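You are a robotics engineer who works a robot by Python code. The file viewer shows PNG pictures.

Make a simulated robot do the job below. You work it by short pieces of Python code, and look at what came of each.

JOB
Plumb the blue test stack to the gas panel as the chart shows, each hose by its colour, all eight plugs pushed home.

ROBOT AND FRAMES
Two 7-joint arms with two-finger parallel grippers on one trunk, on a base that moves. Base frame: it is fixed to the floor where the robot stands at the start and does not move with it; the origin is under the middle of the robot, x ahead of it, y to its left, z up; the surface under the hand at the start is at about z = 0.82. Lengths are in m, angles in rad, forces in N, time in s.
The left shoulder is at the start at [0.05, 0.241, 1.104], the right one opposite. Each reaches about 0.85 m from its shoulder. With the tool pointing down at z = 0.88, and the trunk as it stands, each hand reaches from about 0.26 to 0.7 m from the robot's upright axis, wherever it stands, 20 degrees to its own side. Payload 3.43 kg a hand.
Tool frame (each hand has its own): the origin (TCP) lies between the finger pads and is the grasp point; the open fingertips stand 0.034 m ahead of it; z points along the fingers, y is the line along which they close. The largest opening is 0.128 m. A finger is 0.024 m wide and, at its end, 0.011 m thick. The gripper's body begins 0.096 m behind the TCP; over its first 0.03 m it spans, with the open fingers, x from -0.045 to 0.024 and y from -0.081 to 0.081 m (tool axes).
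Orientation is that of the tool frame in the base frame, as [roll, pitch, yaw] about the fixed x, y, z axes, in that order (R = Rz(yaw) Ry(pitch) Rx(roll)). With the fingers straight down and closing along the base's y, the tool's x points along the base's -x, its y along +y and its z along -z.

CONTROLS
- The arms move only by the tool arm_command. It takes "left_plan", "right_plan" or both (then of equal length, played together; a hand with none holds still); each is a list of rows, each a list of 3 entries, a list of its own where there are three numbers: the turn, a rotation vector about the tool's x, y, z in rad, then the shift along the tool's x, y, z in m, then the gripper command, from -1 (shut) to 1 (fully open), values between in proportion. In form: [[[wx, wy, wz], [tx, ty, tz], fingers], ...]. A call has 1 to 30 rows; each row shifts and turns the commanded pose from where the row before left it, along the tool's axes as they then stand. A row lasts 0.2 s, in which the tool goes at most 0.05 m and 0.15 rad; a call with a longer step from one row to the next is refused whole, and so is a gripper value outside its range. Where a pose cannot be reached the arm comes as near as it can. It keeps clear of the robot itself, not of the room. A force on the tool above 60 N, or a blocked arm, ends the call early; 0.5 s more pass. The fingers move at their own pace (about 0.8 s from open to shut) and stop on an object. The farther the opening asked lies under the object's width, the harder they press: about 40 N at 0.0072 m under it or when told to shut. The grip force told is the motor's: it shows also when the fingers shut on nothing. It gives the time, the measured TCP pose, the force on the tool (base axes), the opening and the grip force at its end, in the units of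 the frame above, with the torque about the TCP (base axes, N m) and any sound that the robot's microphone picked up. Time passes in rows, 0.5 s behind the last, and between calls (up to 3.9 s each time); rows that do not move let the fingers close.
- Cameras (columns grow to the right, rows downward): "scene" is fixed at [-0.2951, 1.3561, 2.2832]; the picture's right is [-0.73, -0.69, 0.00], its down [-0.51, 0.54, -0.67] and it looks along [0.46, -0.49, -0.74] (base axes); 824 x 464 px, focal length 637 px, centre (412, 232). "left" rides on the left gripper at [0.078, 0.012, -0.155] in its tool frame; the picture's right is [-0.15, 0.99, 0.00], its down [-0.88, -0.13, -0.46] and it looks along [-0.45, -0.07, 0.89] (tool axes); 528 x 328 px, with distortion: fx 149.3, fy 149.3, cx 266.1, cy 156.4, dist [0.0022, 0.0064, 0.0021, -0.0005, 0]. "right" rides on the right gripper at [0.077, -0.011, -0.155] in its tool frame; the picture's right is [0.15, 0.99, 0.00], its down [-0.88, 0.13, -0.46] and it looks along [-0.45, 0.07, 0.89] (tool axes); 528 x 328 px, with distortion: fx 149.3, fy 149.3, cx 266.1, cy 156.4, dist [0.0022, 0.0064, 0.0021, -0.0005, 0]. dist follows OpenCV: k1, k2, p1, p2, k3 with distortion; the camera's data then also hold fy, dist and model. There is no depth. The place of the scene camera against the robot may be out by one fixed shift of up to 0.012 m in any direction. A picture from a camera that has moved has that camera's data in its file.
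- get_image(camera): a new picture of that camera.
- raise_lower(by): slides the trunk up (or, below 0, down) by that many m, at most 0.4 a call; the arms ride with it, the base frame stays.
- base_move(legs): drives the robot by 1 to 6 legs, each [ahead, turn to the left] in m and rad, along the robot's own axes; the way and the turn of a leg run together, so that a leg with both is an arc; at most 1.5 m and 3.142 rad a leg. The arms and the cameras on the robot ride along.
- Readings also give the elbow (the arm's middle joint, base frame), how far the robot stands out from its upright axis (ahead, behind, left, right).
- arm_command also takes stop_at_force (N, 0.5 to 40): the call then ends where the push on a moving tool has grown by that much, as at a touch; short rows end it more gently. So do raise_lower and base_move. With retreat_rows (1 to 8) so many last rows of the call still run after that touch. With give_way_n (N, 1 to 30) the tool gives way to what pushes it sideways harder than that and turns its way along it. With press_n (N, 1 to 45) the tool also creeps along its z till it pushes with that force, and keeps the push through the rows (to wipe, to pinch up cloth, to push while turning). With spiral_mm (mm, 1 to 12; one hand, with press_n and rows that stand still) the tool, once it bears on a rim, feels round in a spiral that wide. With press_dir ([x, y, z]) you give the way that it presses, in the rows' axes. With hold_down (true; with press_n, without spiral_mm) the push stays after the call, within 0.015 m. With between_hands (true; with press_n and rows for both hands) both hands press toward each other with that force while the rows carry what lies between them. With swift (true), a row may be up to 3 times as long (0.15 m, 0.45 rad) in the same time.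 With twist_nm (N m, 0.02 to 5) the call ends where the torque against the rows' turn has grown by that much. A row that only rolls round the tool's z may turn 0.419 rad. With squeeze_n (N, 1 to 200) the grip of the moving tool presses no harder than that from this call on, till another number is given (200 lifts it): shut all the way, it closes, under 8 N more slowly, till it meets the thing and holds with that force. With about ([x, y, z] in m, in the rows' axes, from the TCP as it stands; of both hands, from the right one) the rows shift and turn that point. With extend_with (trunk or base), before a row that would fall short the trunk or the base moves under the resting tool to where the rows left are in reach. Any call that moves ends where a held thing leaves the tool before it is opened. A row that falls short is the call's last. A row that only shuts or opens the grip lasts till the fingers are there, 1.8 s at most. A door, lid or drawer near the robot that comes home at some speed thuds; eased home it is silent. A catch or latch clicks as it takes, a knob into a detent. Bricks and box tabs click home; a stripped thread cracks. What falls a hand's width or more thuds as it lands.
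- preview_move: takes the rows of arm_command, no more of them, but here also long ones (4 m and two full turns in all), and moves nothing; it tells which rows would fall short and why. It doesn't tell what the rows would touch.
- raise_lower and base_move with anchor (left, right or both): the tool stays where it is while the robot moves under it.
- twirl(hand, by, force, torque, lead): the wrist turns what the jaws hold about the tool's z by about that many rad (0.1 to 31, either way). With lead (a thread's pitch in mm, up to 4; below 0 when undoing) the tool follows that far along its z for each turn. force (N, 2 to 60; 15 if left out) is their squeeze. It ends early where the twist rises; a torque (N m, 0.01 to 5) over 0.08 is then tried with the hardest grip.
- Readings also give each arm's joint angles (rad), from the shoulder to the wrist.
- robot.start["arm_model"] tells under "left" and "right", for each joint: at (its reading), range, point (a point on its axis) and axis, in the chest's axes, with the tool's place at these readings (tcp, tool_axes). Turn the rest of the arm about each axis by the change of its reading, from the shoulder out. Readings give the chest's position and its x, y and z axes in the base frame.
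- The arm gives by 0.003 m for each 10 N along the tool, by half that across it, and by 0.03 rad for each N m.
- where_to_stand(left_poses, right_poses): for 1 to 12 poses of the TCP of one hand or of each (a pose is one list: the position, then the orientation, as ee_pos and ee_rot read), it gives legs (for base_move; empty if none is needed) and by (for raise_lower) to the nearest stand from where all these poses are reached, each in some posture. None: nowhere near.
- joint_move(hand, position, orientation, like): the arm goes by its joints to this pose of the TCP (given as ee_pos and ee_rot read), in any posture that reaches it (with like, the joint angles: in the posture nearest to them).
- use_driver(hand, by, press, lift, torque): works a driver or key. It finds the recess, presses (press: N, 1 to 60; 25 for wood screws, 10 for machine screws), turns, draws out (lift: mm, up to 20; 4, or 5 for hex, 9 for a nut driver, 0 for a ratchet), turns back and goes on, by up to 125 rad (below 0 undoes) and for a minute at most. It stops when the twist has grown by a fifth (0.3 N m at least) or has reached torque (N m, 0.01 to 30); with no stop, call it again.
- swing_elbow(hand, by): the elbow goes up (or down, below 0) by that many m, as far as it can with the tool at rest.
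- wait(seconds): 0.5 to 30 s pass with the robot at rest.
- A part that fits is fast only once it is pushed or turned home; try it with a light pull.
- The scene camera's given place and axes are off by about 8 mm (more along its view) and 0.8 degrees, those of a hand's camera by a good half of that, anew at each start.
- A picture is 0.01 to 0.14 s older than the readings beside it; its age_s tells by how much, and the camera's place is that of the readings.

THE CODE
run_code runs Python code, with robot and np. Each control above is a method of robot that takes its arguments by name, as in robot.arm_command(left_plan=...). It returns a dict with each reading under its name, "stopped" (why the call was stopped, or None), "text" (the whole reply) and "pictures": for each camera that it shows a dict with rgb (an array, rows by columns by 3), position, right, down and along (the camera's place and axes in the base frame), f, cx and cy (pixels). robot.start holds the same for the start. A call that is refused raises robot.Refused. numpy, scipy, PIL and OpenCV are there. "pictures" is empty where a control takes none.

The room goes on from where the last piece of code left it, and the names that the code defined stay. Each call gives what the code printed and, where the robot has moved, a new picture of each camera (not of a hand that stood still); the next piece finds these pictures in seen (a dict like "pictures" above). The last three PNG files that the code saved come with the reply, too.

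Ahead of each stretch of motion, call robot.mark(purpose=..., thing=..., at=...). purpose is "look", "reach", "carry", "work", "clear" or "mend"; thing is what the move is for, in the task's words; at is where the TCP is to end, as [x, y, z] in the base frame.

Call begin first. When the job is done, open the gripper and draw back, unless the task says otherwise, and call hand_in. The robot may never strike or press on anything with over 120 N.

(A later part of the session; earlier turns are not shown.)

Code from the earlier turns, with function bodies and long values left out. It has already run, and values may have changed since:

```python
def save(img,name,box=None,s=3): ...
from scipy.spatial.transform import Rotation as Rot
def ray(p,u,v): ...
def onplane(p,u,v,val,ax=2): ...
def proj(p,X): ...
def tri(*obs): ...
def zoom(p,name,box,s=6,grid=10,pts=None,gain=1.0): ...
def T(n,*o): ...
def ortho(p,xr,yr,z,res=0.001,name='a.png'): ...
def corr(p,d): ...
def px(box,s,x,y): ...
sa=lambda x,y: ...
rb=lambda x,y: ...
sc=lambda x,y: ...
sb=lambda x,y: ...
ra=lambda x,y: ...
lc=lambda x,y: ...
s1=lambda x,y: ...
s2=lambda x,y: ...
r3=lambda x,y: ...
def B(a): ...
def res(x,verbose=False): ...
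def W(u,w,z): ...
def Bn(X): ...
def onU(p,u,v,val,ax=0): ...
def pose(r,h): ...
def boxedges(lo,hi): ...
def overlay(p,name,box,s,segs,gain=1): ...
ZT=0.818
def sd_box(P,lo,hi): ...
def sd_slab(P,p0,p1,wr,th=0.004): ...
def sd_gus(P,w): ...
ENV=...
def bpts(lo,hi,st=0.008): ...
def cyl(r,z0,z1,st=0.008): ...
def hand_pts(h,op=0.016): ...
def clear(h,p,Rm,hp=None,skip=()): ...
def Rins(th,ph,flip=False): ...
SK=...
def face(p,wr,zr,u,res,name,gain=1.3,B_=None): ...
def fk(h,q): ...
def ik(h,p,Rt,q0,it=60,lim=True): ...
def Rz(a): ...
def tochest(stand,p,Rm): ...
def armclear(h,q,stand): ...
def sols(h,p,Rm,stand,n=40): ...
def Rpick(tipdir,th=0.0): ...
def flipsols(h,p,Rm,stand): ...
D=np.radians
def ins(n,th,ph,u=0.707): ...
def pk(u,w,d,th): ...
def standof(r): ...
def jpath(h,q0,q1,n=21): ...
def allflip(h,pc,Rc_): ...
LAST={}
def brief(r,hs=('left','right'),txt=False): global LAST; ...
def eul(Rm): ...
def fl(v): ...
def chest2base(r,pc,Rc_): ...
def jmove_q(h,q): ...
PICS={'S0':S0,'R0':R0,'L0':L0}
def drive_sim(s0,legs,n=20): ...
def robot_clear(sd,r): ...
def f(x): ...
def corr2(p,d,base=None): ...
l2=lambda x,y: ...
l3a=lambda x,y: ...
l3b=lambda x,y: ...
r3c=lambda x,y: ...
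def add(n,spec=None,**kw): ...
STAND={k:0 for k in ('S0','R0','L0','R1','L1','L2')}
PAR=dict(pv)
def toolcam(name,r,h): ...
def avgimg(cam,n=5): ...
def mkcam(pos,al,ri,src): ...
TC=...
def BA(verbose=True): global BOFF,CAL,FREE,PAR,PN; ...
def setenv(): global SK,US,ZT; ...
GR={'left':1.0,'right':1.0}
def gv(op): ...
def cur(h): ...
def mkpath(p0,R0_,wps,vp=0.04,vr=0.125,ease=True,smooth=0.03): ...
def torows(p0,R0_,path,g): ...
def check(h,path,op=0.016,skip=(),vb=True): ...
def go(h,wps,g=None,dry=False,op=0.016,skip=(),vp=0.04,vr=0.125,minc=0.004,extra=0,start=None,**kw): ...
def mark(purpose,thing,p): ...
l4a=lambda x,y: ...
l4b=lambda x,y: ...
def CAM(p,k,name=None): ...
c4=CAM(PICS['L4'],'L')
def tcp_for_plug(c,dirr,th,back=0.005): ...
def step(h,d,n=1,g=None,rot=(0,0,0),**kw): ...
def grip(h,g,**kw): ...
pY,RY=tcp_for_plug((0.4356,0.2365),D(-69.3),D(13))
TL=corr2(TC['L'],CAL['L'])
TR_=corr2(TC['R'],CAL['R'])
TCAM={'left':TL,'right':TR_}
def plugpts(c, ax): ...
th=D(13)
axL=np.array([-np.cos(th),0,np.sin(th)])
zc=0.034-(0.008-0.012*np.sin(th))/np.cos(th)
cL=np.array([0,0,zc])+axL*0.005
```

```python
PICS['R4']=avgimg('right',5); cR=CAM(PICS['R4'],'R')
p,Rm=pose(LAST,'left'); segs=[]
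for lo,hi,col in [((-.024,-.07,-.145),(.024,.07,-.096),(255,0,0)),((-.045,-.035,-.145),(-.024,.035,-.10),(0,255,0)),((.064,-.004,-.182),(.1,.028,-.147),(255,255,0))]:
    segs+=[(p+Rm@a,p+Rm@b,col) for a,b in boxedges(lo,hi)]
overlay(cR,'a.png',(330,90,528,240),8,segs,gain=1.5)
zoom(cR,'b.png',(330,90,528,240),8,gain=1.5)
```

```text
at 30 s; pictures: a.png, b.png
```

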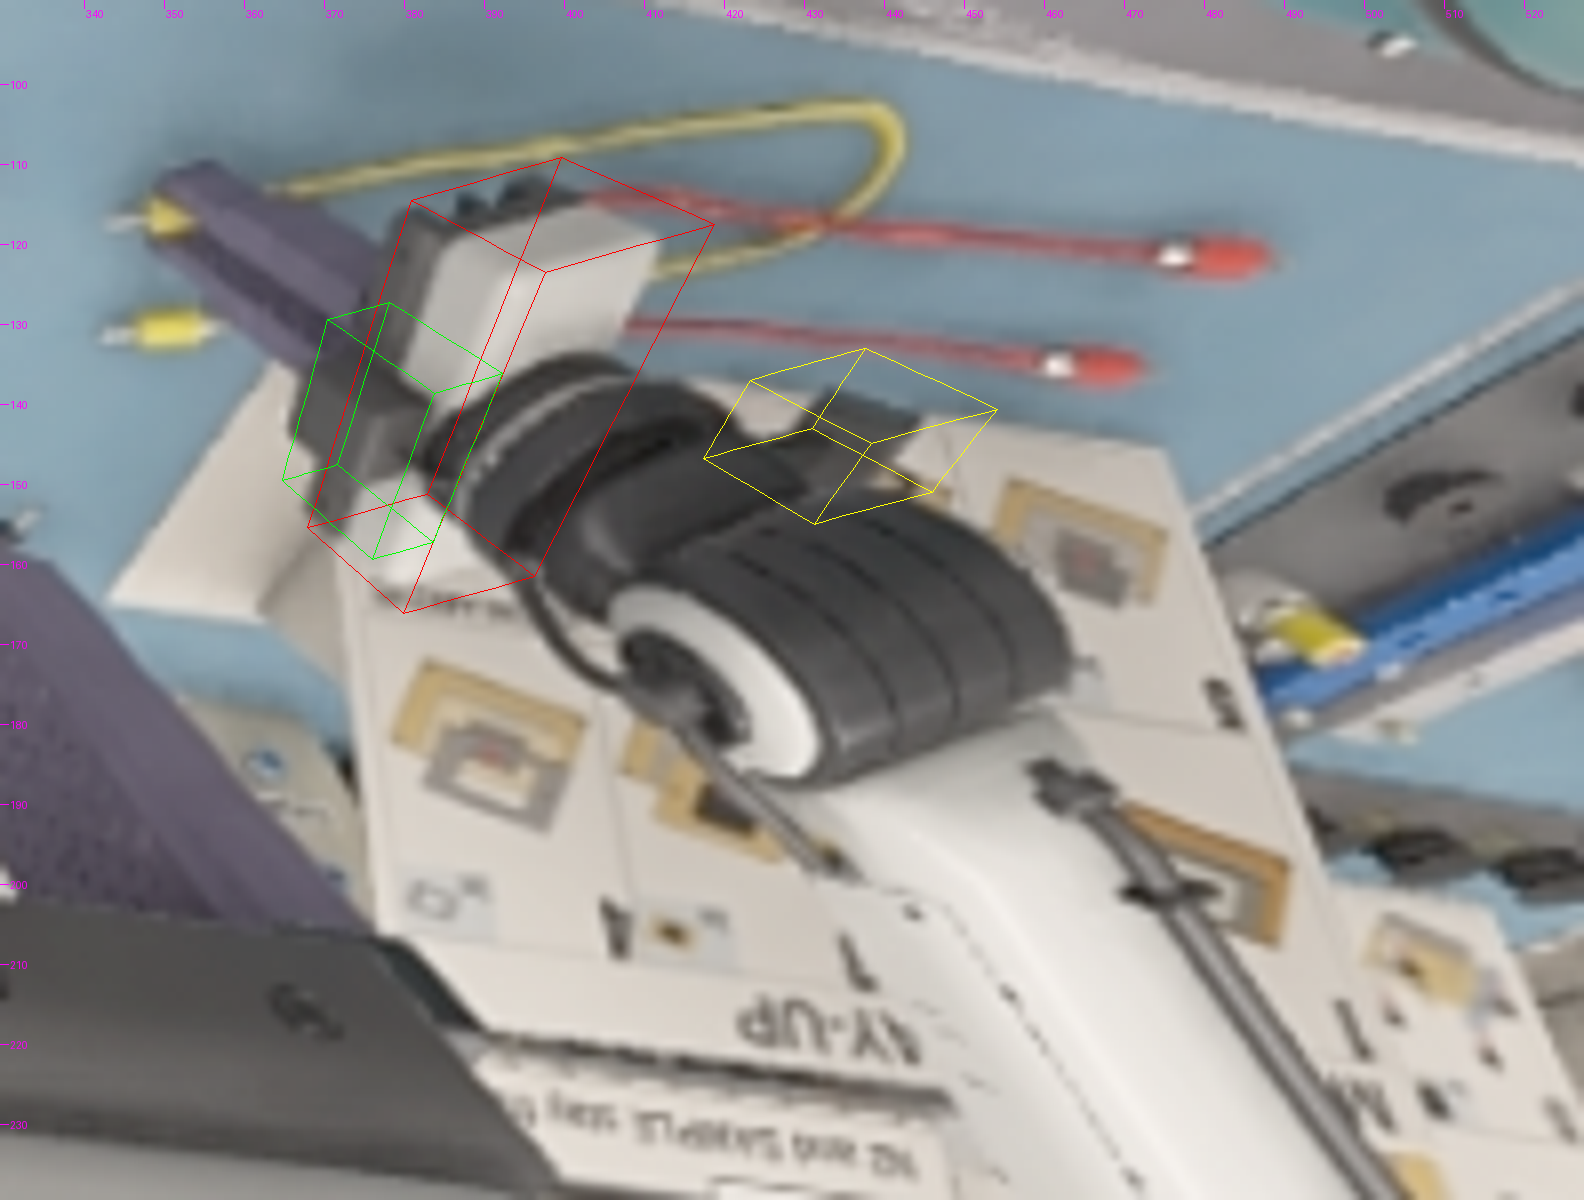

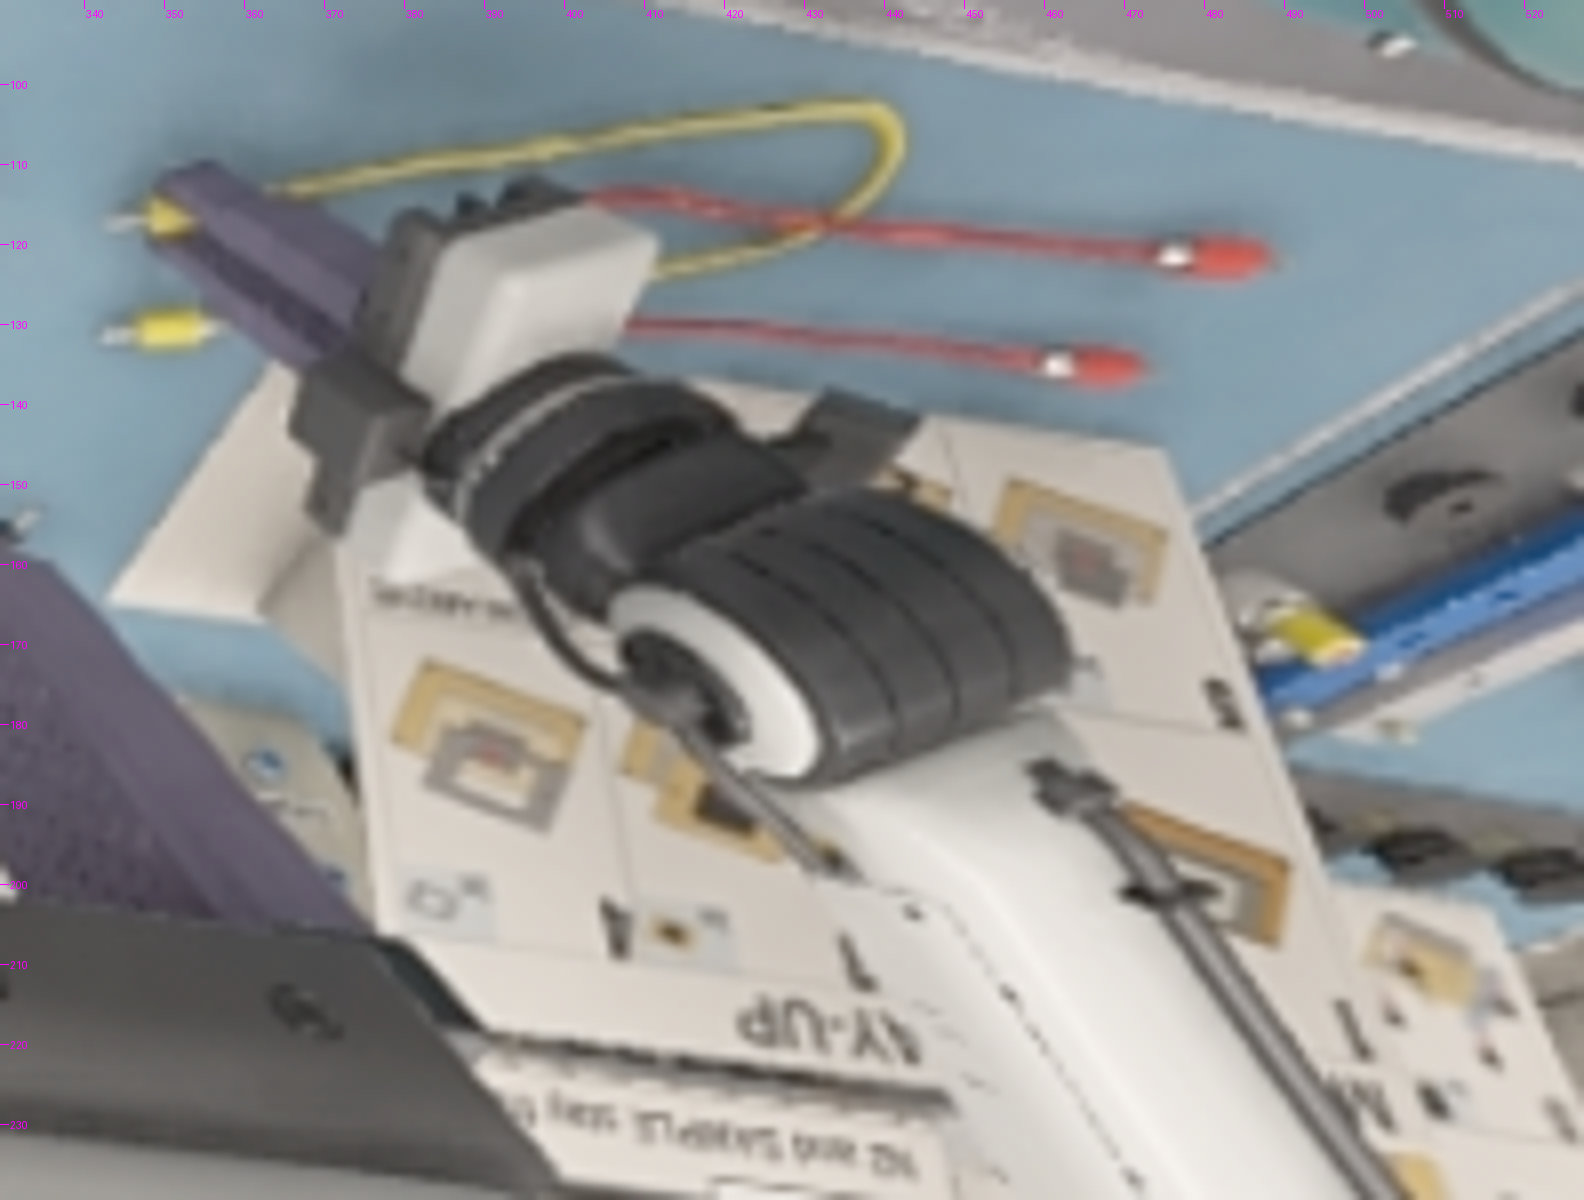

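```python
def hand_pts(h,op=0.016):
    sg=1 if h=='left' else -1; o=op/2
    return dict(fing=np.vstack([bpts((-.012,s*o if s>0 else -o-t,z0),(.012,o+t if s>0 else -o,z1)) for s in (1,-1) for t,z0,z1 in ((.012,0.0,.034),(.018,-.096,0.0))]),
     body=np.vstack([bpts((-.024,-.068,-.14),(.024,.068,-.096)),bpts((-.045,-.018,-.137),(-.024,.018,-.10))]),
     wrist=np.vstack([cyl(.036,-.21,-.14),cyl(.045,-.268,-.205)]),
     cam=np.vstack([bpts((.066,sg*.012-.015,-.180),(.098,sg*.012+.015,-.147)),bpts((.03,-.008,-.18),(.07,.008,-.16))]))
HP={h:hand_pts(h) for h in ('left','right')}
_setenv=setenv
def setenv():
    _setenv(); P_=PAR
    ENV['house']=lambda P:np.minimum.reduce([sd_box(P,(P_['uf'],P_['whr'],0.8),(0.93,0.49,P_['zh'])),sd_box(P,(P_['uf'],P_['whr'],P_['zh']-.012),(0.93,0.785,P_['zh'])),
        sd_box(P,(P_['uf'],0.77,0.8),(0.93,0.785,P_['zh'])),sd_box(P,(P_['uss']+.007,0.49,0.8),(0.93,0.785,P_['zh']))])
    ENV['socks']=lambda P:np.minimum.reduce([sd_box(P,s-[0,.012,.012],s+[.02,.012,.012]) for s in SK.values()])
setenv()
HELD={'left':dict(th=D(13),c=np.array([0,0,zc])+axL*0.003)}
def PP(h,c,ph,yaw=0.0,pitch=0.0):
    Rm=Rz(D(yaw))@Rot.from_euler('y',D(pitch)).as_matrix()@Rins(HELD[h]['th'],D(ph)); return np.array(c)-Rm@HELD[h]['c'],Rm
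for ph in (64,66,68,70,72):
    print(ph,[[(round(c[0],4),)+c[1:] for c in clear('left',*PP('left',SK['SR']-[.013+b,0,0],ph),skip=[('fing','socks'),('fing','house')])[:2]] for b in (0,0.022)])
mark('carry','yellow hose plug to H2 OUT',PP('left',SK['SR']-[.013,0,0],70)[0])
wps=[PP('left',(0.46,0.23,0.90),0,-62),PP('left',(0.58,0.21,0.99),0,-35),PP('left',(0.68,0.26,1.02),0,-10),PP('left',(0.69,0.34,1.025),0,0),PP('left',(0.69,0.45,1.025),0,0)]
r=go('left',wps,vp=0.03,skip=[('fing','table')])
```

```text
64 [[(0.0058, 'body', 'socks'), (0.0081, 'body', 'house')], [(0.0038, 'cam', 'chart'), (0.0206, 'fing', 'gusL')]]
66 [[(0.0081, 'body', 'house'), (0.0083, 'body', 'socks')], [(0.0073, 'cam', 'chart'), (0.02, 'fing', 'gusL')]]
68 [[(0.0081, 'body', 'house'), (0.0107, 'body', 'socks')], [(0.0107, 'cam', 'chart'), (0.0194, 'fing', 'gusL')]]
70 [[(0.0081, 'body', 'house'), (0.013, 'body', 'socks')], [(0.0135, 'cam', 'chart'), (0.0188, 'fing', 'gusL')]]
72 [[(0.0075, 'body', 'house'), (0.0157, 'body', 'socks')], [(0.0165, 'cam', 'chart'), (0.0173, 'body', 'foot')]]
n 19 hand (0.0248, 'fing', 'chart', 12) arm (0.058, 'gusR', 16) ikerr 0.0 q [ 2.38  0.88 -2.31  1.89  1.79 -1.31  1.28] el [0.51 0.72 1.33]
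| left joints allow a turn about the tool's z of: [4.189, -1.745]
t 33.8 stand [ 0.125   0.3842 -0.444   1.1901]
left p [0.6805 0.4486 1.0549] F [ 0.5 -1.1 -0.2] M [0.   0.02 0.01] w 0.0144 g 40.1 q [ 2.27  0.94 -2.15  1.9   1.73 -1.4   1.3 ] el [0.521 0.731 1.309]
err [-0.1 -1.4  2.1] mm [-0.03 -0.06 -0.15] deg
at 34 s; pictures: scene, left
```

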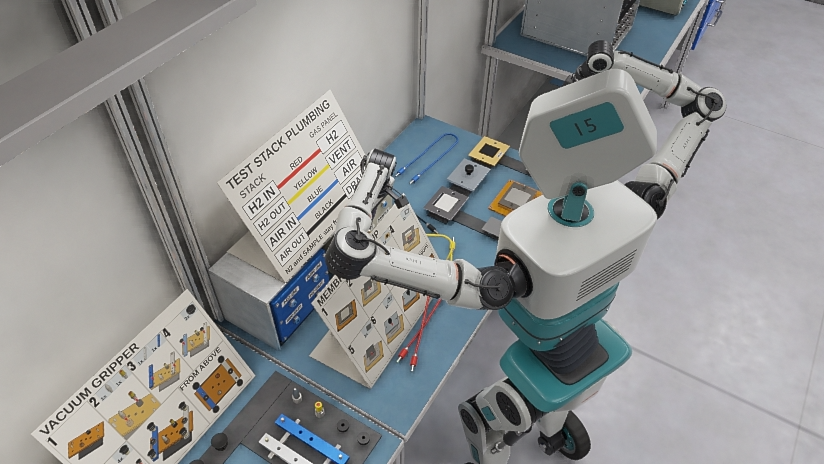

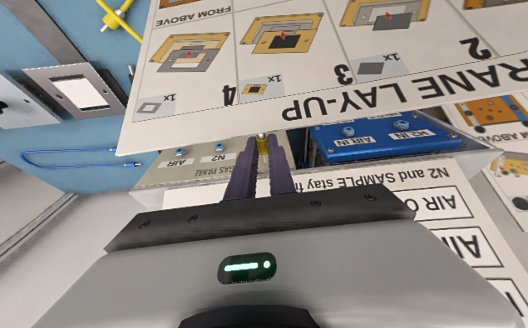

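```python
PICS['R5']=avgimg('right',5); PICS['L7']=avgimg('left',5); STAND['L7']=1
zoom(PICS['R5'],'a.png',(310,90,500,220),8,gain=1.2)
zoom(avgimg('scene',4),'b.png',(380,200,500,390),7)
zoom(PICS['L7'],'c.png',(150,110,450,190),5,gain=1.2)
```

```text
at 34 s; pictures: a.png, b.png, c.png
```

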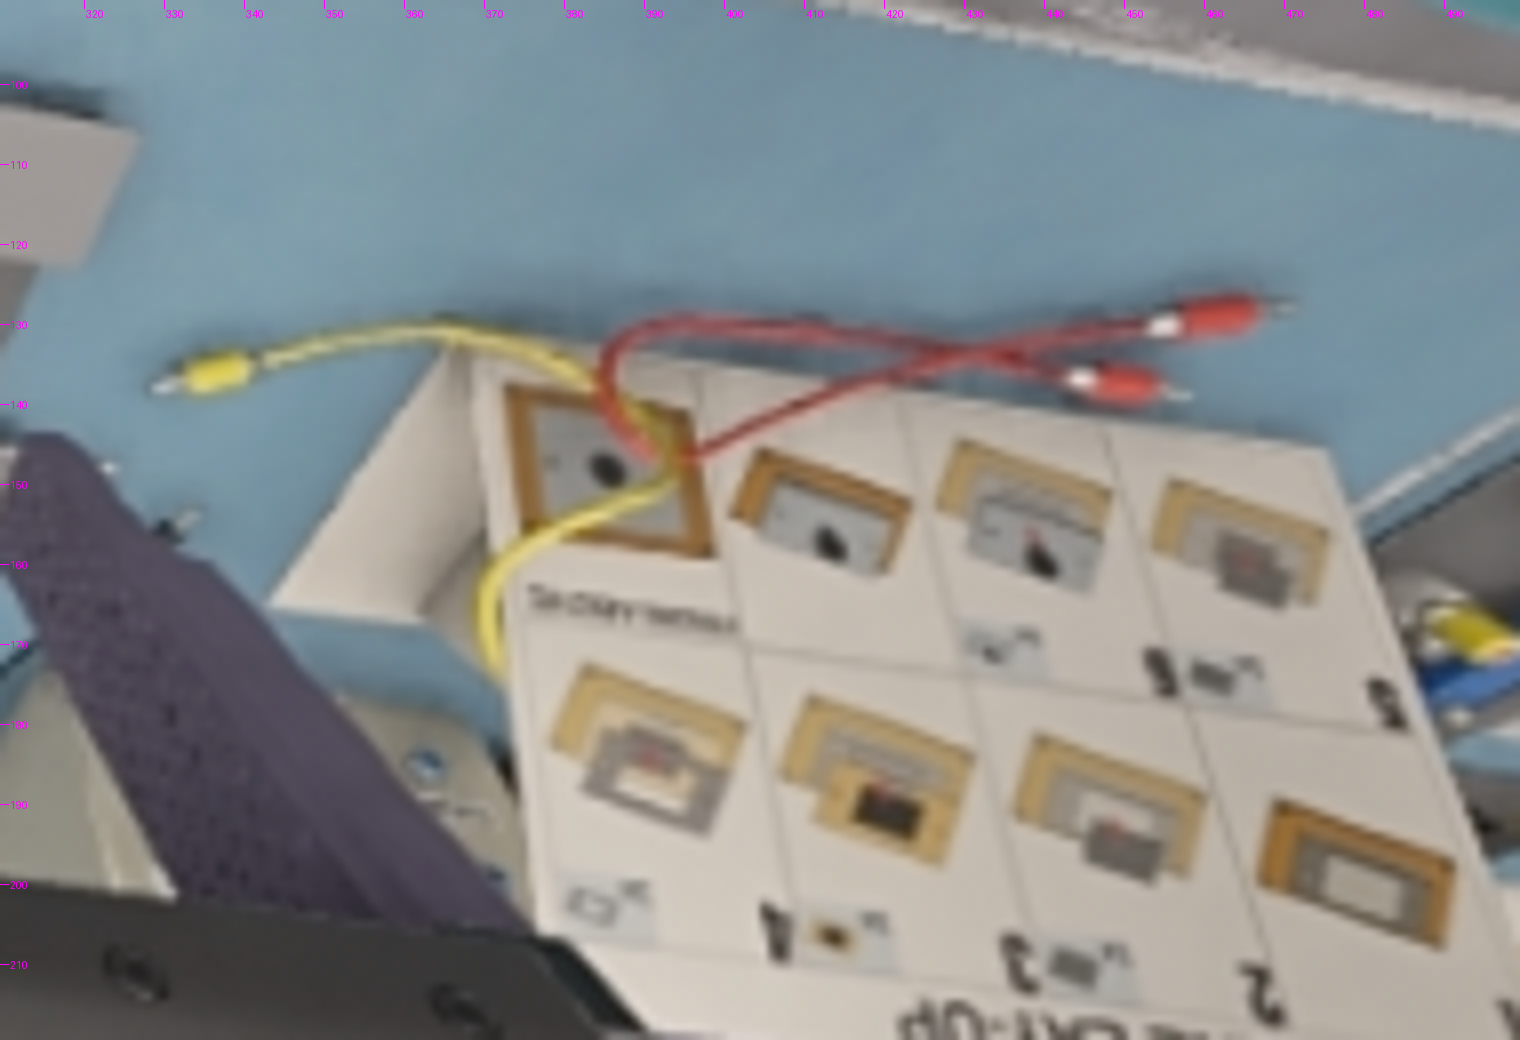

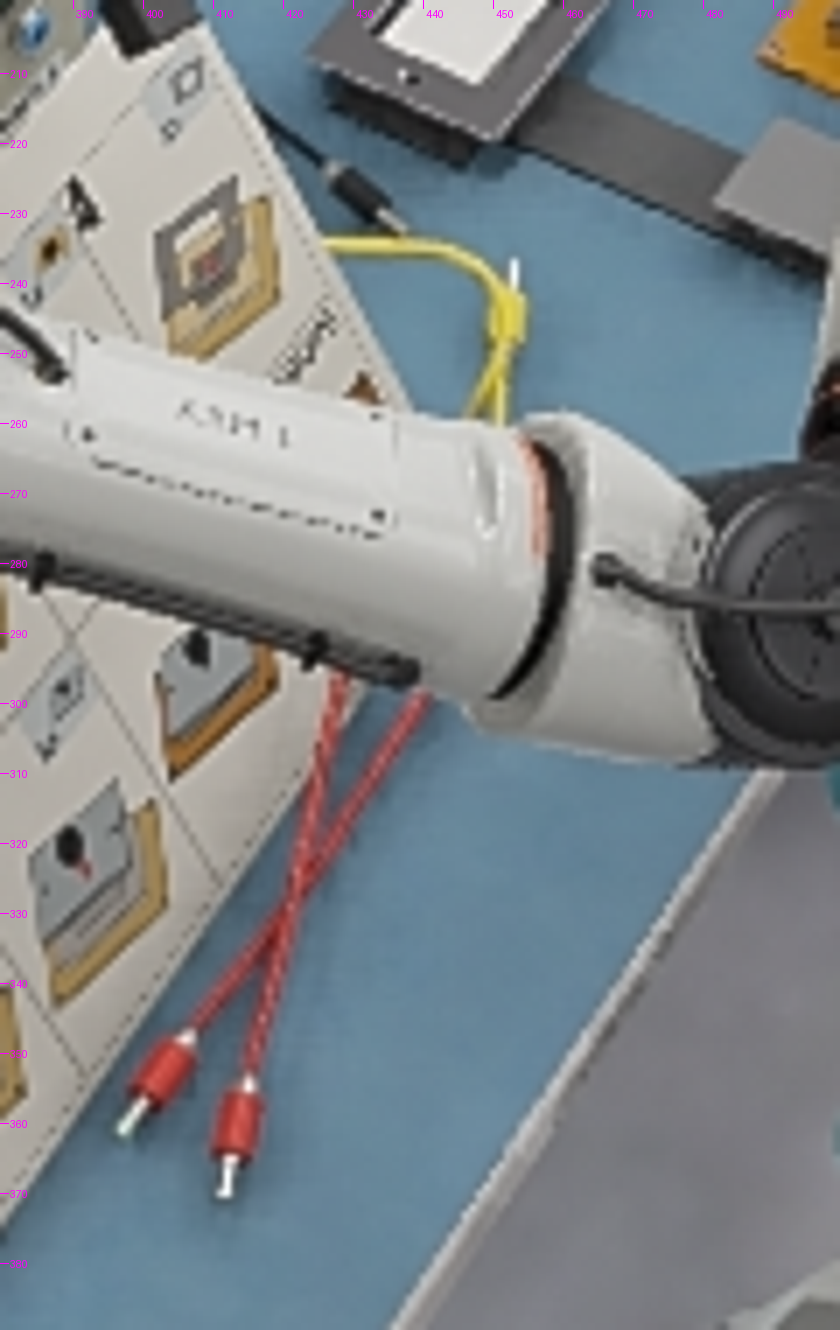

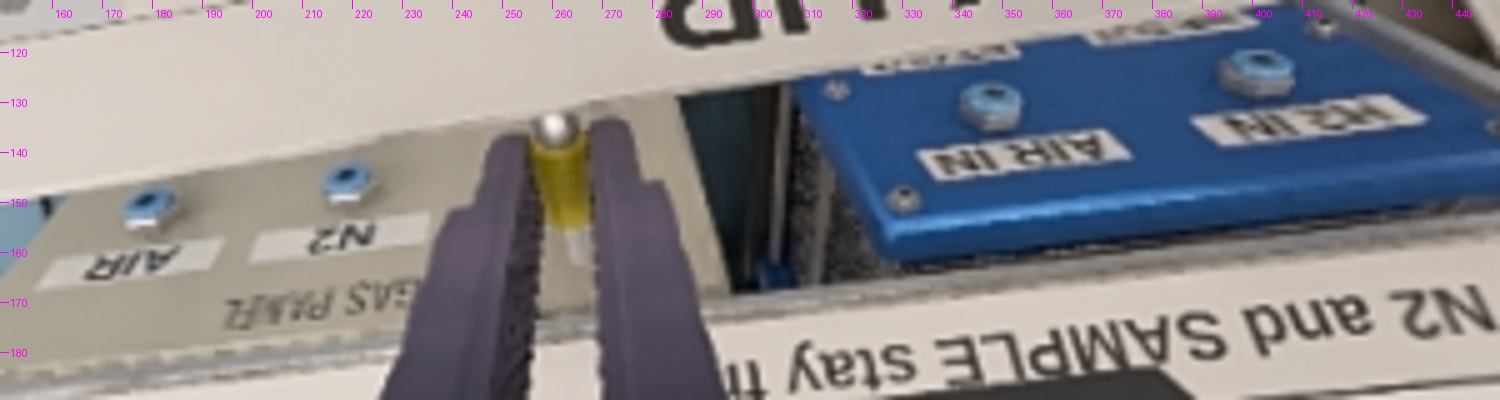

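```python
PLUGGED=set()
def sd_plugs(P):
    d=np.full(len(P),1.0)
    for n in PLUGGED:
        s=SK[n]; q=P-s; du=np.maximum(np.maximum(q[:,0],-0.04-q[:,0]),0); d=np.minimum(d,np.hypot(du,np.maximum(np.hypot(q[:,1],q[:,2])-0.008,0)))
    return d
_setenv2=setenv
def setenv(): _setenv2(); ENV['plugs']=sd_plugs
setenv()
def bestpose(h,n,ths,phs,op=0.022,top=5):
    L=[];hp=hand_pts(h,op)
    for th in ths:
        for ph in phs:
            Rm=Rins(D(th),D(ph))
            c=min(clear(h,SK[n]-[.018+b,0,0]-Rm[:,2]*0.028,Rm,hp,skip=[('fing','house'),('fing','socks')])[0] for b in (0,0.022))
            L.append((round(c[0],4),th,ph,c[1],c[2]))
    L.sort(reverse=True); print(n,L[:top])
PLUGGED={'VENT'}; bestpose('right','DRAIN',range(8,21,2),range(-72,-49,2))
PLUGGED=set(); bestpose('right','DRAIN',range(8,21,2),range(-72,-49,2))
bestpose('right','VENT',range(10,31,4),range(-65,-29,5))
cR=CAM(PICS['R5'],'R'); r5=lambda x,y:px((310,90),8,x,y)
Q=[onU(cR,*r5(*q),ZT+.008,2) for q in ((150,387),(185,378),(250,367),(266,361))]; print(np.round(Q,3),np.degrees(np.arctan2(*(Q[0]-Q[3])[1::-1])))
sd=standof(LAST)
for n,(p,Rm) in dict(pick=tcp_for_plug((Q[1]+Q[2])[:2]/2,D(-70),D(18)),VENT=(SK['VENT']-[.018,0,0]-Rins(D(18),D(-50))[:,2]*.028,Rins(D(18),D(-50)))).items():
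    q,e=ik('right',*tochest(sd,p,Rm),LAST['right_joint angles'],200); print(n,np.round(q,2),e,armclear('right',q,sd),clear('right',p,Rm,skip=[('fing','table'),('fing','house'),('fing','socks')])[:2])
```

```text
DRAIN [(0.0079, 14, -56, 'cam', 'chart'), (0.0058, 14, -58, 'fing', 'plugs'), (0.0057, 16, -58, 'fing', 'plugs'), (0.0052, 14, -54, 'cam', 'chart'), (0.0052, 12, -52, 'body', 'house')]
DRAIN [(0.0137, 16, -66, 'fing', 'gusR'), (0.0133, 16, -68, 'fing', 'gusR'), (0.0131, 16, -64, 'cam', 'chart'), (0.0129, 16, -70, 'fing', 'gusR'), (0.0125, 16, -72, 'fing', 'gusR')]
VENT [(0.0235, 22, -50, 'fing', 'foot'), (0.0232, 30, -55, 'fing', 'foot'), (0.0231, 26, -55, 'fing', 'foot'), (0.0231, 22, -55, 'fing', 'foot'), (0.023, 30, -60, 'fing', 'foot')]
[[0.537 0.193 0.827]
 [0.529 0.207 0.827]
 [0.518 0.235 0.827]
 [0.513 0.24  0.827]] -63.32220337941032
pick [ 1.82 -0.21 -2.19  1.53  1.66 -1.17  2.45] 1.3276448217079432e-05 ((0.07426941652902797, 'chart'), array([0.3663, 0.0917, 1.2518])) [(0.009063623692809504, 'body', 'chart'), (0.04619389181582845, 'fing', 'chart')]
VENT [ 1.29 -0.11 -1.65  0.71  2.3  -0.79  0.09] 3.8668335958741786e-05 ((0.07630106744043509, 'house'), array([0.3546, 0.0668, 1.1041])) [(0.016902569133184216, 'body', 'socks'), (0.019408042324881858, 'body', 'house')]
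at 34 s; pictures: none, as the robot has not moved
```

```python
pR,RR_=tcp_for_plug((0.5235,0.221),D(-66),D(15))
mark('reach','second yellow hose plug',pR)
r=go('right',[((0.47,0.14,1.05),Rpick(D(-52),D(15))),(pR+[0,0,0.06],RR_)],g=gv(0.04),op=0.07)
if r:
    PICS['R6']=avgimg('right',5); STAND['R6']=1
    zoom(PICS['R6'],'a.png',(220,70,320,170),12,gain=1.3,pts=proj(CAM(PICS['R6'],'R'),W(0.5235,0.221,ZT+.008)))
```

```text
n 13 hand (0.0285, 'body', 'chart', 12) arm (0.108, 'chart', 12) ikerr 0.0 q [ 2.03 -0.17 -2.19  1.6   1.87 -1.09  2.29] el [0.35 0.09 1.31]
| right joints allow a turn about the tool's z of: [0.698, -5.236]
t 37.0 stand [ 0.1251  0.384  -0.444   1.1899]
right p [0.52   0.2304 0.9147] F [-1.6  0.   0.3] M [ 0.01  0.01 -0.02] w 0.0405 g 0.1 q [ 2.   -0.16 -2.16  1.6   1.83 -1.13  2.29] el [0.347 0.085 1.306]
err [ 1.6 -2.1 -0.4] mm [-0.26 -0.02 -0.01] deg
at 37 s; pictures: scene, right, a.png
```

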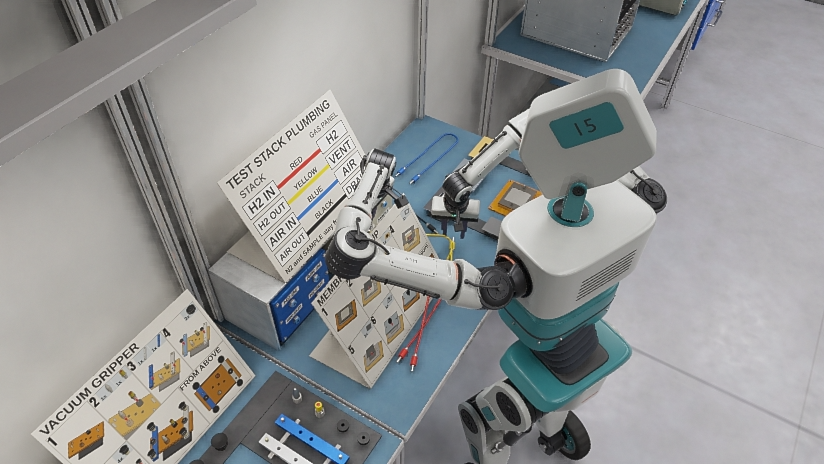

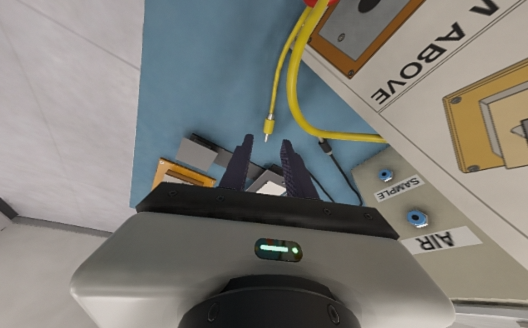

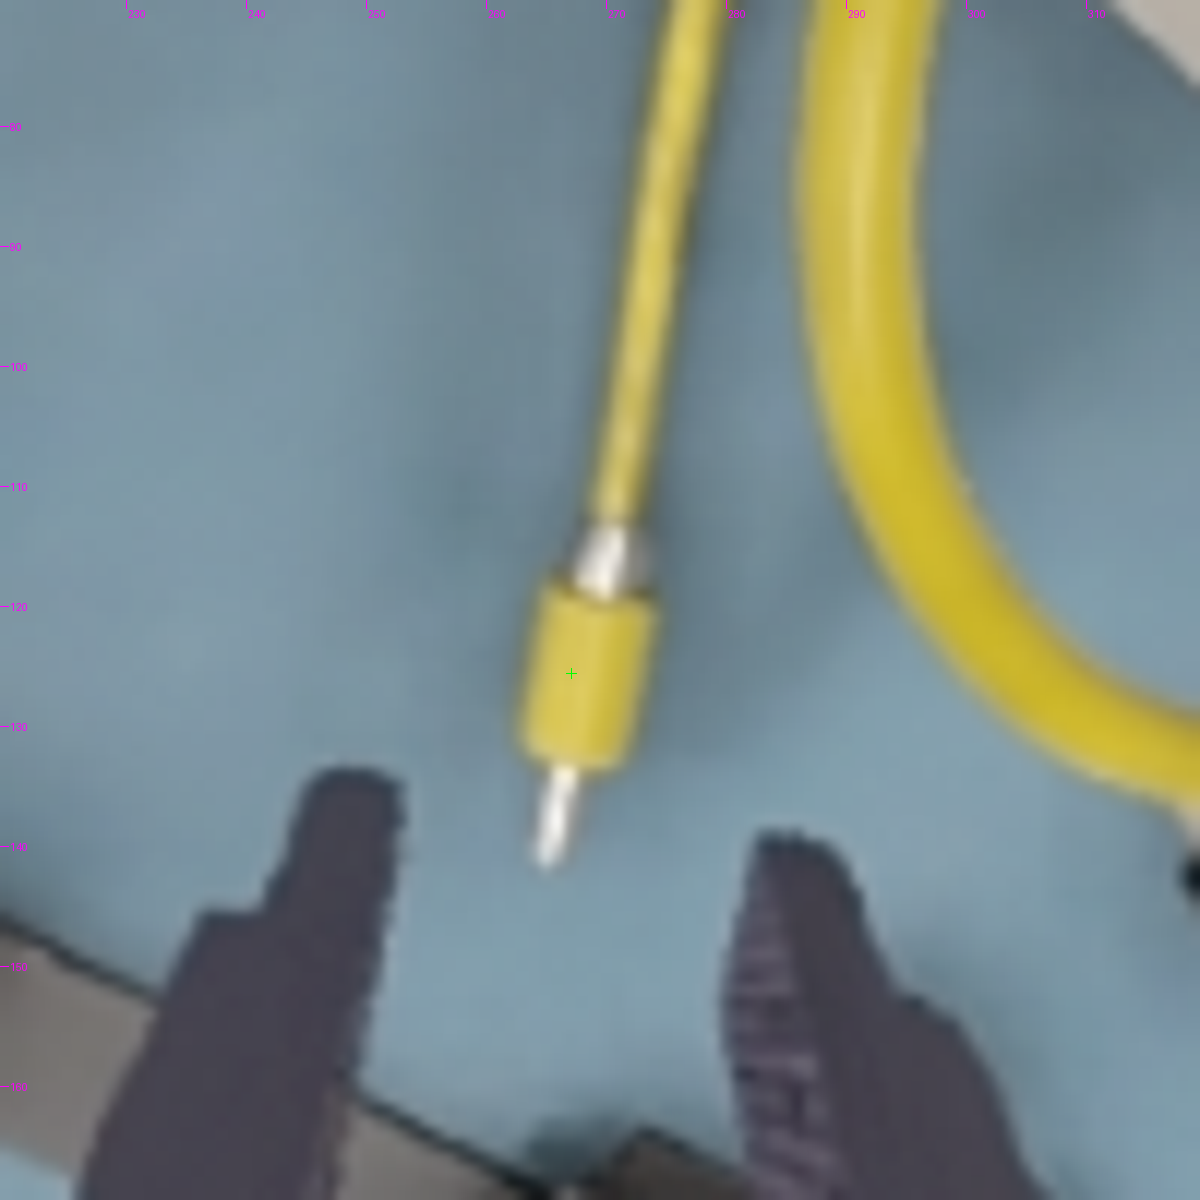

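```python
def locate(pic,k,box,s,centre,tip,rear,z=None):
    c=CAM(pic,k); z=ZT+.008 if z is None else z
    C,Tp,Re=[onU(c,*px(box,s,*q),z,2) for q in (centre,tip,rear)]; d=Tp-Re; a=np.arctan2(d[1],d[0])
    print('centre',C,'dir',np.degrees(a),'tip-centre',np.linalg.norm(Tp-C),'centre-rear',np.linalg.norm(C-Re)); return C,a
def descend(h,C,a,th,op=0.034,back=0.006,minc=0.003):
    p,Rm=tcp_for_plug(C,a,th,back)
    r=go(h,[(p+[0,0,0.006],Rm)],g=gv(op),op=op,skip=[('fing','table')],vp=0.025,minc=minc)
    if r is None or r['stopped']: return None
    r=step(h,(0,0,-0.012),3,stop_at_force=2.5); print('dz',cur(h)[0]-p)
    ax=np.array([-np.cos(th),0,np.sin(th)]); zc=0.034-(0.008-0.012*np.sin(abs(th)))/np.cos(th)
    HELD[h]=dict(th=th,c=np.array([0,0,zc])+ax*back); return r
def show_held(h,name='a.png',extra=None,box=(235,110,295,180),s=16):
    pic=avgimg(h,5); th=HELD[h]['th']; ax=np.array([-np.cos(th),0,np.sin(th)])
    pts=list(proj(TCAM[h],np.array(plugpts(HELD[h]['c'],ax))))
    if extra is not None: pts+=list(proj(CAM(pic,h[0].upper()),np.array([W(*e) for e in extra])))
    zoom(pic,name,box,s,pts=pts,gain=1.3); return pic
C,a=locate(PICS['R6'],'R',(220,70),12,(585,672),(550,868),(614,522))
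r=descend('right',C,a,D(15))
pic=show_held('right')
```

```text
centre [0.5249 0.2223 0.8271] dir -65.99649668515757 tip-centre 0.03492346654390217 centre-rear 0.02304215841213169
n 4 hand (0.0137, 'body', 'chart', 3) arm (0.081, 'chart', 3) ikerr 0.0001 q [ 1.9  -0.21 -2.24  1.55  1.76 -1.05  2.34] el [0.36 0.09 1.27]
| right joints allow a turn about the tool's z of: [0.524, -5.236]
t 38.2 stand [ 0.1251  0.3843 -0.444   1.1899]
right p [0.5181 0.2365 0.8612] F [ 0.  -0.8 -0.8] M [ 0.01 -0.    0.  ] w 0.0341 g 0.1 q [ 1.82 -0.16 -2.15  1.56  1.65 -1.15  2.37] el [0.363 0.078 1.254]
err [-1.3  1.9  0.1] mm [ 0.04 -0.26 -0.09] deg
STOPPED: stopped in row 3 (right hand): the force on the tool changed by as much as was asked; the commanded pose now lies on the row's line, as far along as the tool got
| right joints allow a turn about the tool's z of: [0.524, -5.236]
| stopped in row 3 (right hand): the force on the tool changed by as much as was asked; the commanded pose now lies on the row's line, as far along as the tool got
t 39.3 stand [ 0.1251  0.3843 -0.444   1.1899]
right p [0.5184 0.2358 0.8559] F [ 0.  -0.3  0.4] M [-0.04  0.01  0.  ] w 0.0341 g 0.1 q [ 1.8  -0.16 -2.16  1.56  1.64 -1.14  2.37] el [0.364 0.075 1.252]
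dz [-0.001   0.0012  0.0008]
at 39 s; pictures: scene, right, a.png
```

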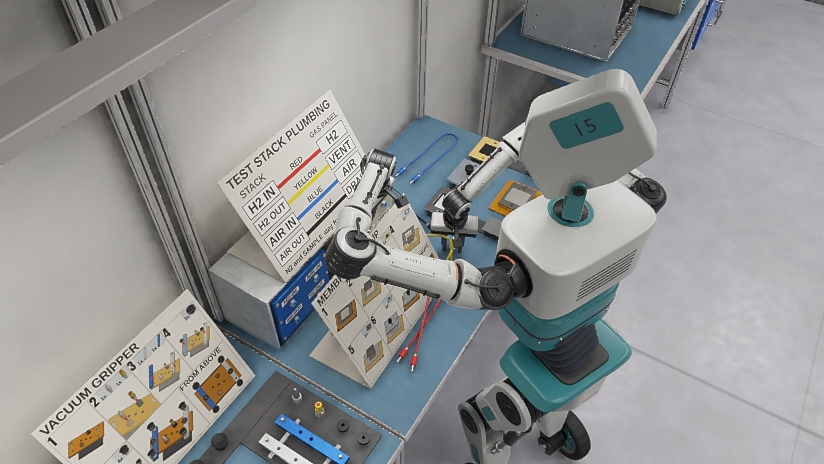

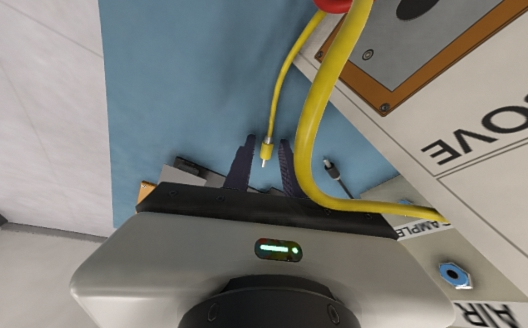

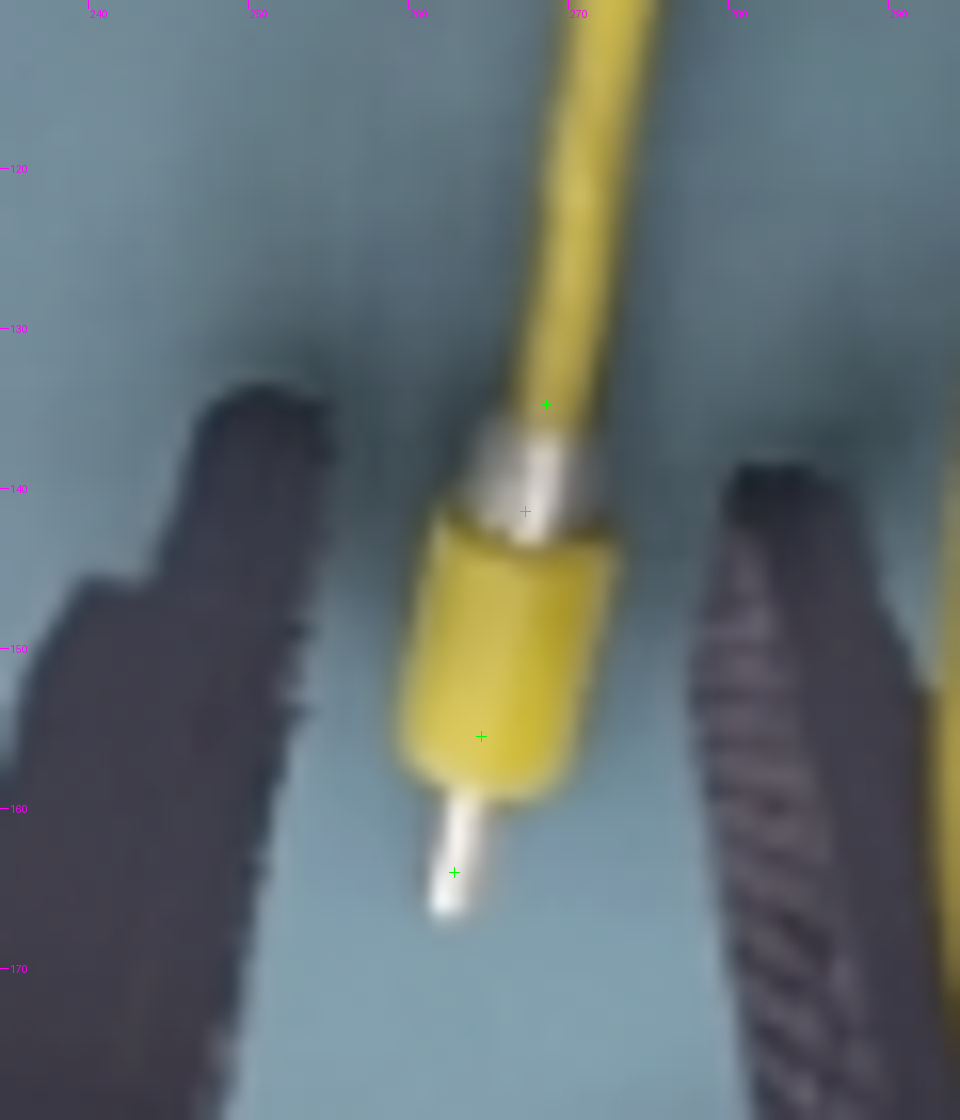

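```python
r=grip('right',-1)
HELD['right']['c']=HELD['right']['c']+np.array([-np.cos(D(15)),0,np.sin(D(15))])*0.002
pic=show_held('right')
wps=[PP('left',(0.69,0.60,1.02),2),PP('left',(0.69,0.68,0.99),15),PP('left',(0.69,0.715,0.94),38),PP('left',(0.69,0.705,0.895),58),PP('left',(0.692,0.67,0.876),69)]
go('left',wps,dry=True)
for w,z,ph in [(0.62,1.0,10),(0.65,1.0,20),(0.68,0.99,15),(0.68,0.97,25),(0.68,0.95,35),(0.68,0.93,45),(0.67,0.92,50),(0.66,0.91,55),(0.66,0.89,60),(0.64,0.88,66),(0.62,0.875,69)]:
    print(w,z,ph,[(round(c[0],3),)+c[1:] for c in clear('left',*PP('left',(0.693,w,z),ph))[:2]])
```

```text
| right joints allow a turn about the tool's z of: [0.524, -5.236]
t 40.0 stand [ 0.1251  0.3843 -0.444   1.1899]
right p [0.5183 0.2357 0.8559] F [ 1.3  0.5 -0.1] M [-0.01 -0.01  0.01] w 0.0143 g 39.6 q [ 1.8  -0.16 -2.16  1.56  1.64 -1.14  2.37] el [0.364 0.075 1.252]
n 15 hand (0.0004, 'body', 'chart', 9) arm (0.043, 'vparts', 14) ikerr 0.0001 q [ 2.86  2.27 -2.53  1.15  2.08 -1.57 -0.16] el [0.35 0.82 1.  ]
NOT RUN: every row is in reach
0.62 1.0 10 [(0.023, 'body', 'chart'), (0.024, 'fing', 'chart')]
0.65 1.0 20 [(0.01, 'body', 'chart'), (0.022, 'fing', 'chart')]
0.68 0.99 15 [(0.014, 'body', 'chart'), (0.021, 'fing', 'chart')]
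0.68 0.97 25 [(0.003, 'body', 'chart'), (0.017, 'fing', 'chart')]
0.68 0.95 35 [(0.0, 'body', 'chart'), (0.019, 'wrist', 'chart')]
0.68 0.93 45 [(-0.001, 'body', 'chart'), (0.029, 'wrist', 'chart')]
0.67 0.92 50 [(0.001, 'body', 'chart'), (0.029, 'body', 'house')]
0.66 0.91 55 [(0.008, 'body', 'chart'), (0.029, 'body', 'house')]
0.66 0.89 60 [(0.027, 'body', 'chart'), (0.028, 'fing', 'gusL')]
0.64 0.88 66 [(0.022, 'fing', 'gusL'), (0.028, 'cam', 'chart')]
0.62 0.875 69 [(0.013, 'cam', 'chart'), (0.016, 'fing', 'gusL')]
at 40 s; pictures: scene, right, a.png
```

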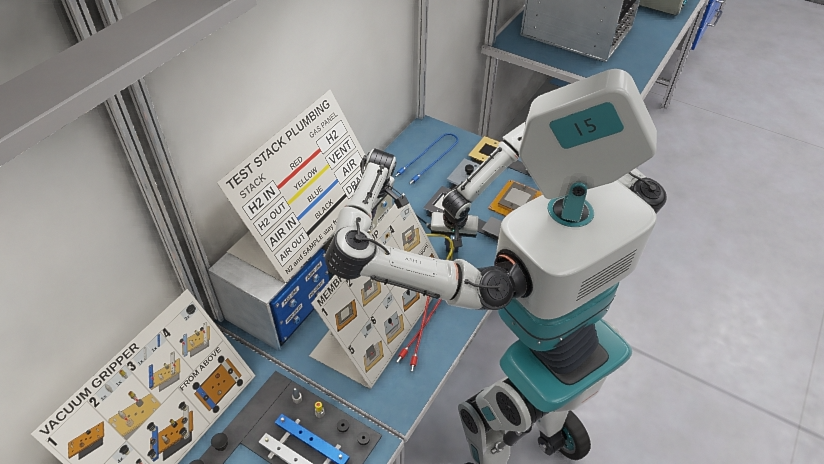

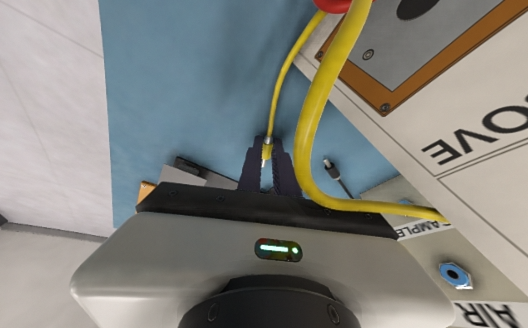

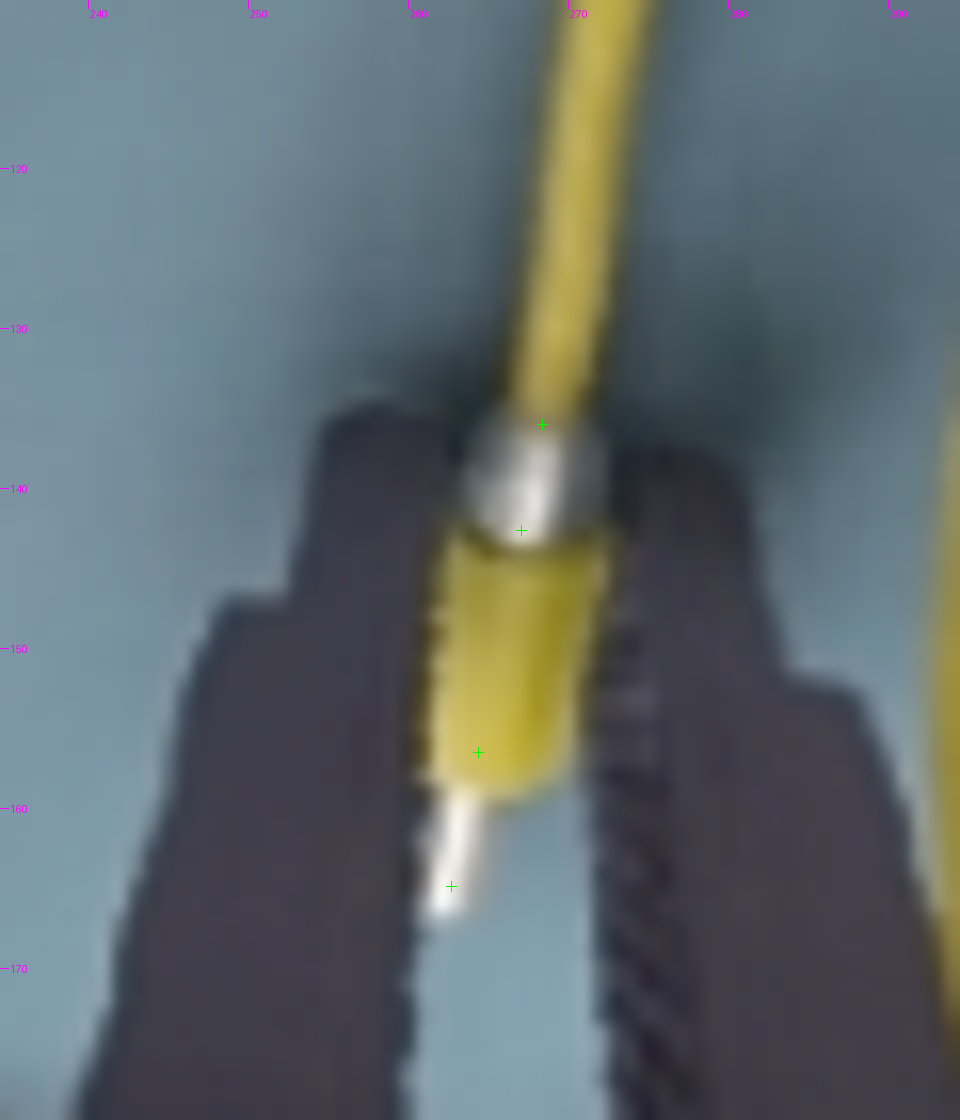

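```python
HPc={h:{k:v[::3] for k,v in HP[h].items()} for h in HP}
def quick(h,p,Rm,skip=()): return clear(h,p,Rm,HP[h],skip)[0]
for ph,zs in [(0,(1.02,1.0)),(15,(1.0,0.98)),(30,(0.98,0.96,0.94)),(45,(0.95,0.92,0.90)),(58,(0.91,0.89,0.875)),(68,(0.885,0.872))]:
    for z in zs:
        best=None
        for w in np.arange(0.62,0.76,0.02):
            c=max((quick('left',*PP('left',(u,w,z),ph,0,pt))[0],u,pt) for u in (0.685,0.695) for pt in (0,5,10))
            if c[0]>=0.018: best=(round(w,2),round(c[0],3),c[1],c[2]);break
        print(ph,z,best)
```

```text
0 1.02 (np.float64(0.62), 0.033, 0.685, 10)
0 1.0 (np.float64(0.62), 0.032, 0.695, 5)
15 1.0 (np.float64(0.62), 0.03, 0.695, 10)
15 0.98 (np.float64(0.62), 0.024, 0.695, 10)
30 0.98 (np.float64(0.64), 0.02, 0.695, 10)
30 0.96 (np.float64(0.64), 0.019, 0.695, 10)
30 0.94 (np.float64(0.72), 0.018, 0.685, 10)
45 0.95 (np.float64(0.7), 0.018, 0.685, 10)
45 0.92 (np.float64(0.72), 0.025, 0.685, 10)
45 0.9 (np.float64(0.66), 0.019, 0.685, 10)
58 0.91 (np.float64(0.64), 0.02, 0.685, 10)
58 0.89 (np.float64(0.64), 0.019, 0.695, 0)
58 0.875 (np.float64(0.66), 0.026, 0.695, 0)
68 0.885 (np.float64(0.64), 0.024, 0.695, 0)
68 0.872 (np.float64(0.64), 0.021, 0.695, 0)
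at 40 s; pictures: none, as the robot has not moved
```

```python
wA=[PP('left',(0.692,0.58,1.015),4,0,4),PP('left',(0.692,0.675,0.985),22,0,8)]
wB=[PP('left',(0.689,0.715,0.94),40,0,9),PP('left',(0.688,0.695,0.90),56,0,6),PP('left',(0.693,0.655,0.877),68,0,0)]
go('left',wA+wB,dry=True)
mark('carry','yellow hose plug to H2 OUT',PP('left',SK['SR']-[.013,0,0],70)[0])
r=go('left',wA,vp=0.025)
brief(r,('right',))
zoom(avgimg('right',3),'a.png',(150,0,528,300),4)
```

```text
n 14 hand (0.0156, 'body', 'vparts', 12) arm (0.048, 'vparts', 13) ikerr 0.0001 q [ 2.82  2.25 -2.56  1.23  2.12 -1.49 -0.14] el [0.34 0.82 1.01]
NOT RUN: every row is in reach
n 11 hand (0.0187, 'body', 'chart', 9) arm (0.052, 'gusL', 6) ikerr 0.0 q [ 2.45  1.76 -2.17  1.69  1.76 -1.6   0.52] el [0.39 0.87 1.15]
| left joints allow a turn about the tool's z of: [3.491, -2.443]
t 42.6 stand [ 0.1244  0.3859 -0.444   1.189 ]
left p [0.6845 0.6853 1.0098] F [ 0.1 -3.3 -1.2] M [-0.04 -0.02  0.18] w 0.0144 g 40.0 q [ 2.3   1.75 -2.05  1.7   1.78 -1.57  0.52] el [0.387 0.867 1.156]
err [-1.8 -0.2 -2.1] mm [ 0.05 -0.28  0.35] deg
| left joints allow a turn about the tool's z of: [3.491, -2.443]
t 42.6 stand [ 0.1244  0.3859 -0.444   1.189 ]
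right p [0.5185 0.2359 0.8561] F [-0.2  0.5 -0.3] M [ 0.05  0.01 -0.03] w 0.0143 g 40.5 q [ 1.81 -0.16 -2.16  1.56  1.64 -1.14  2.37] el [0.362 0.076 1.25 ]
at 43 s; pictures: scene, left, a.png
```

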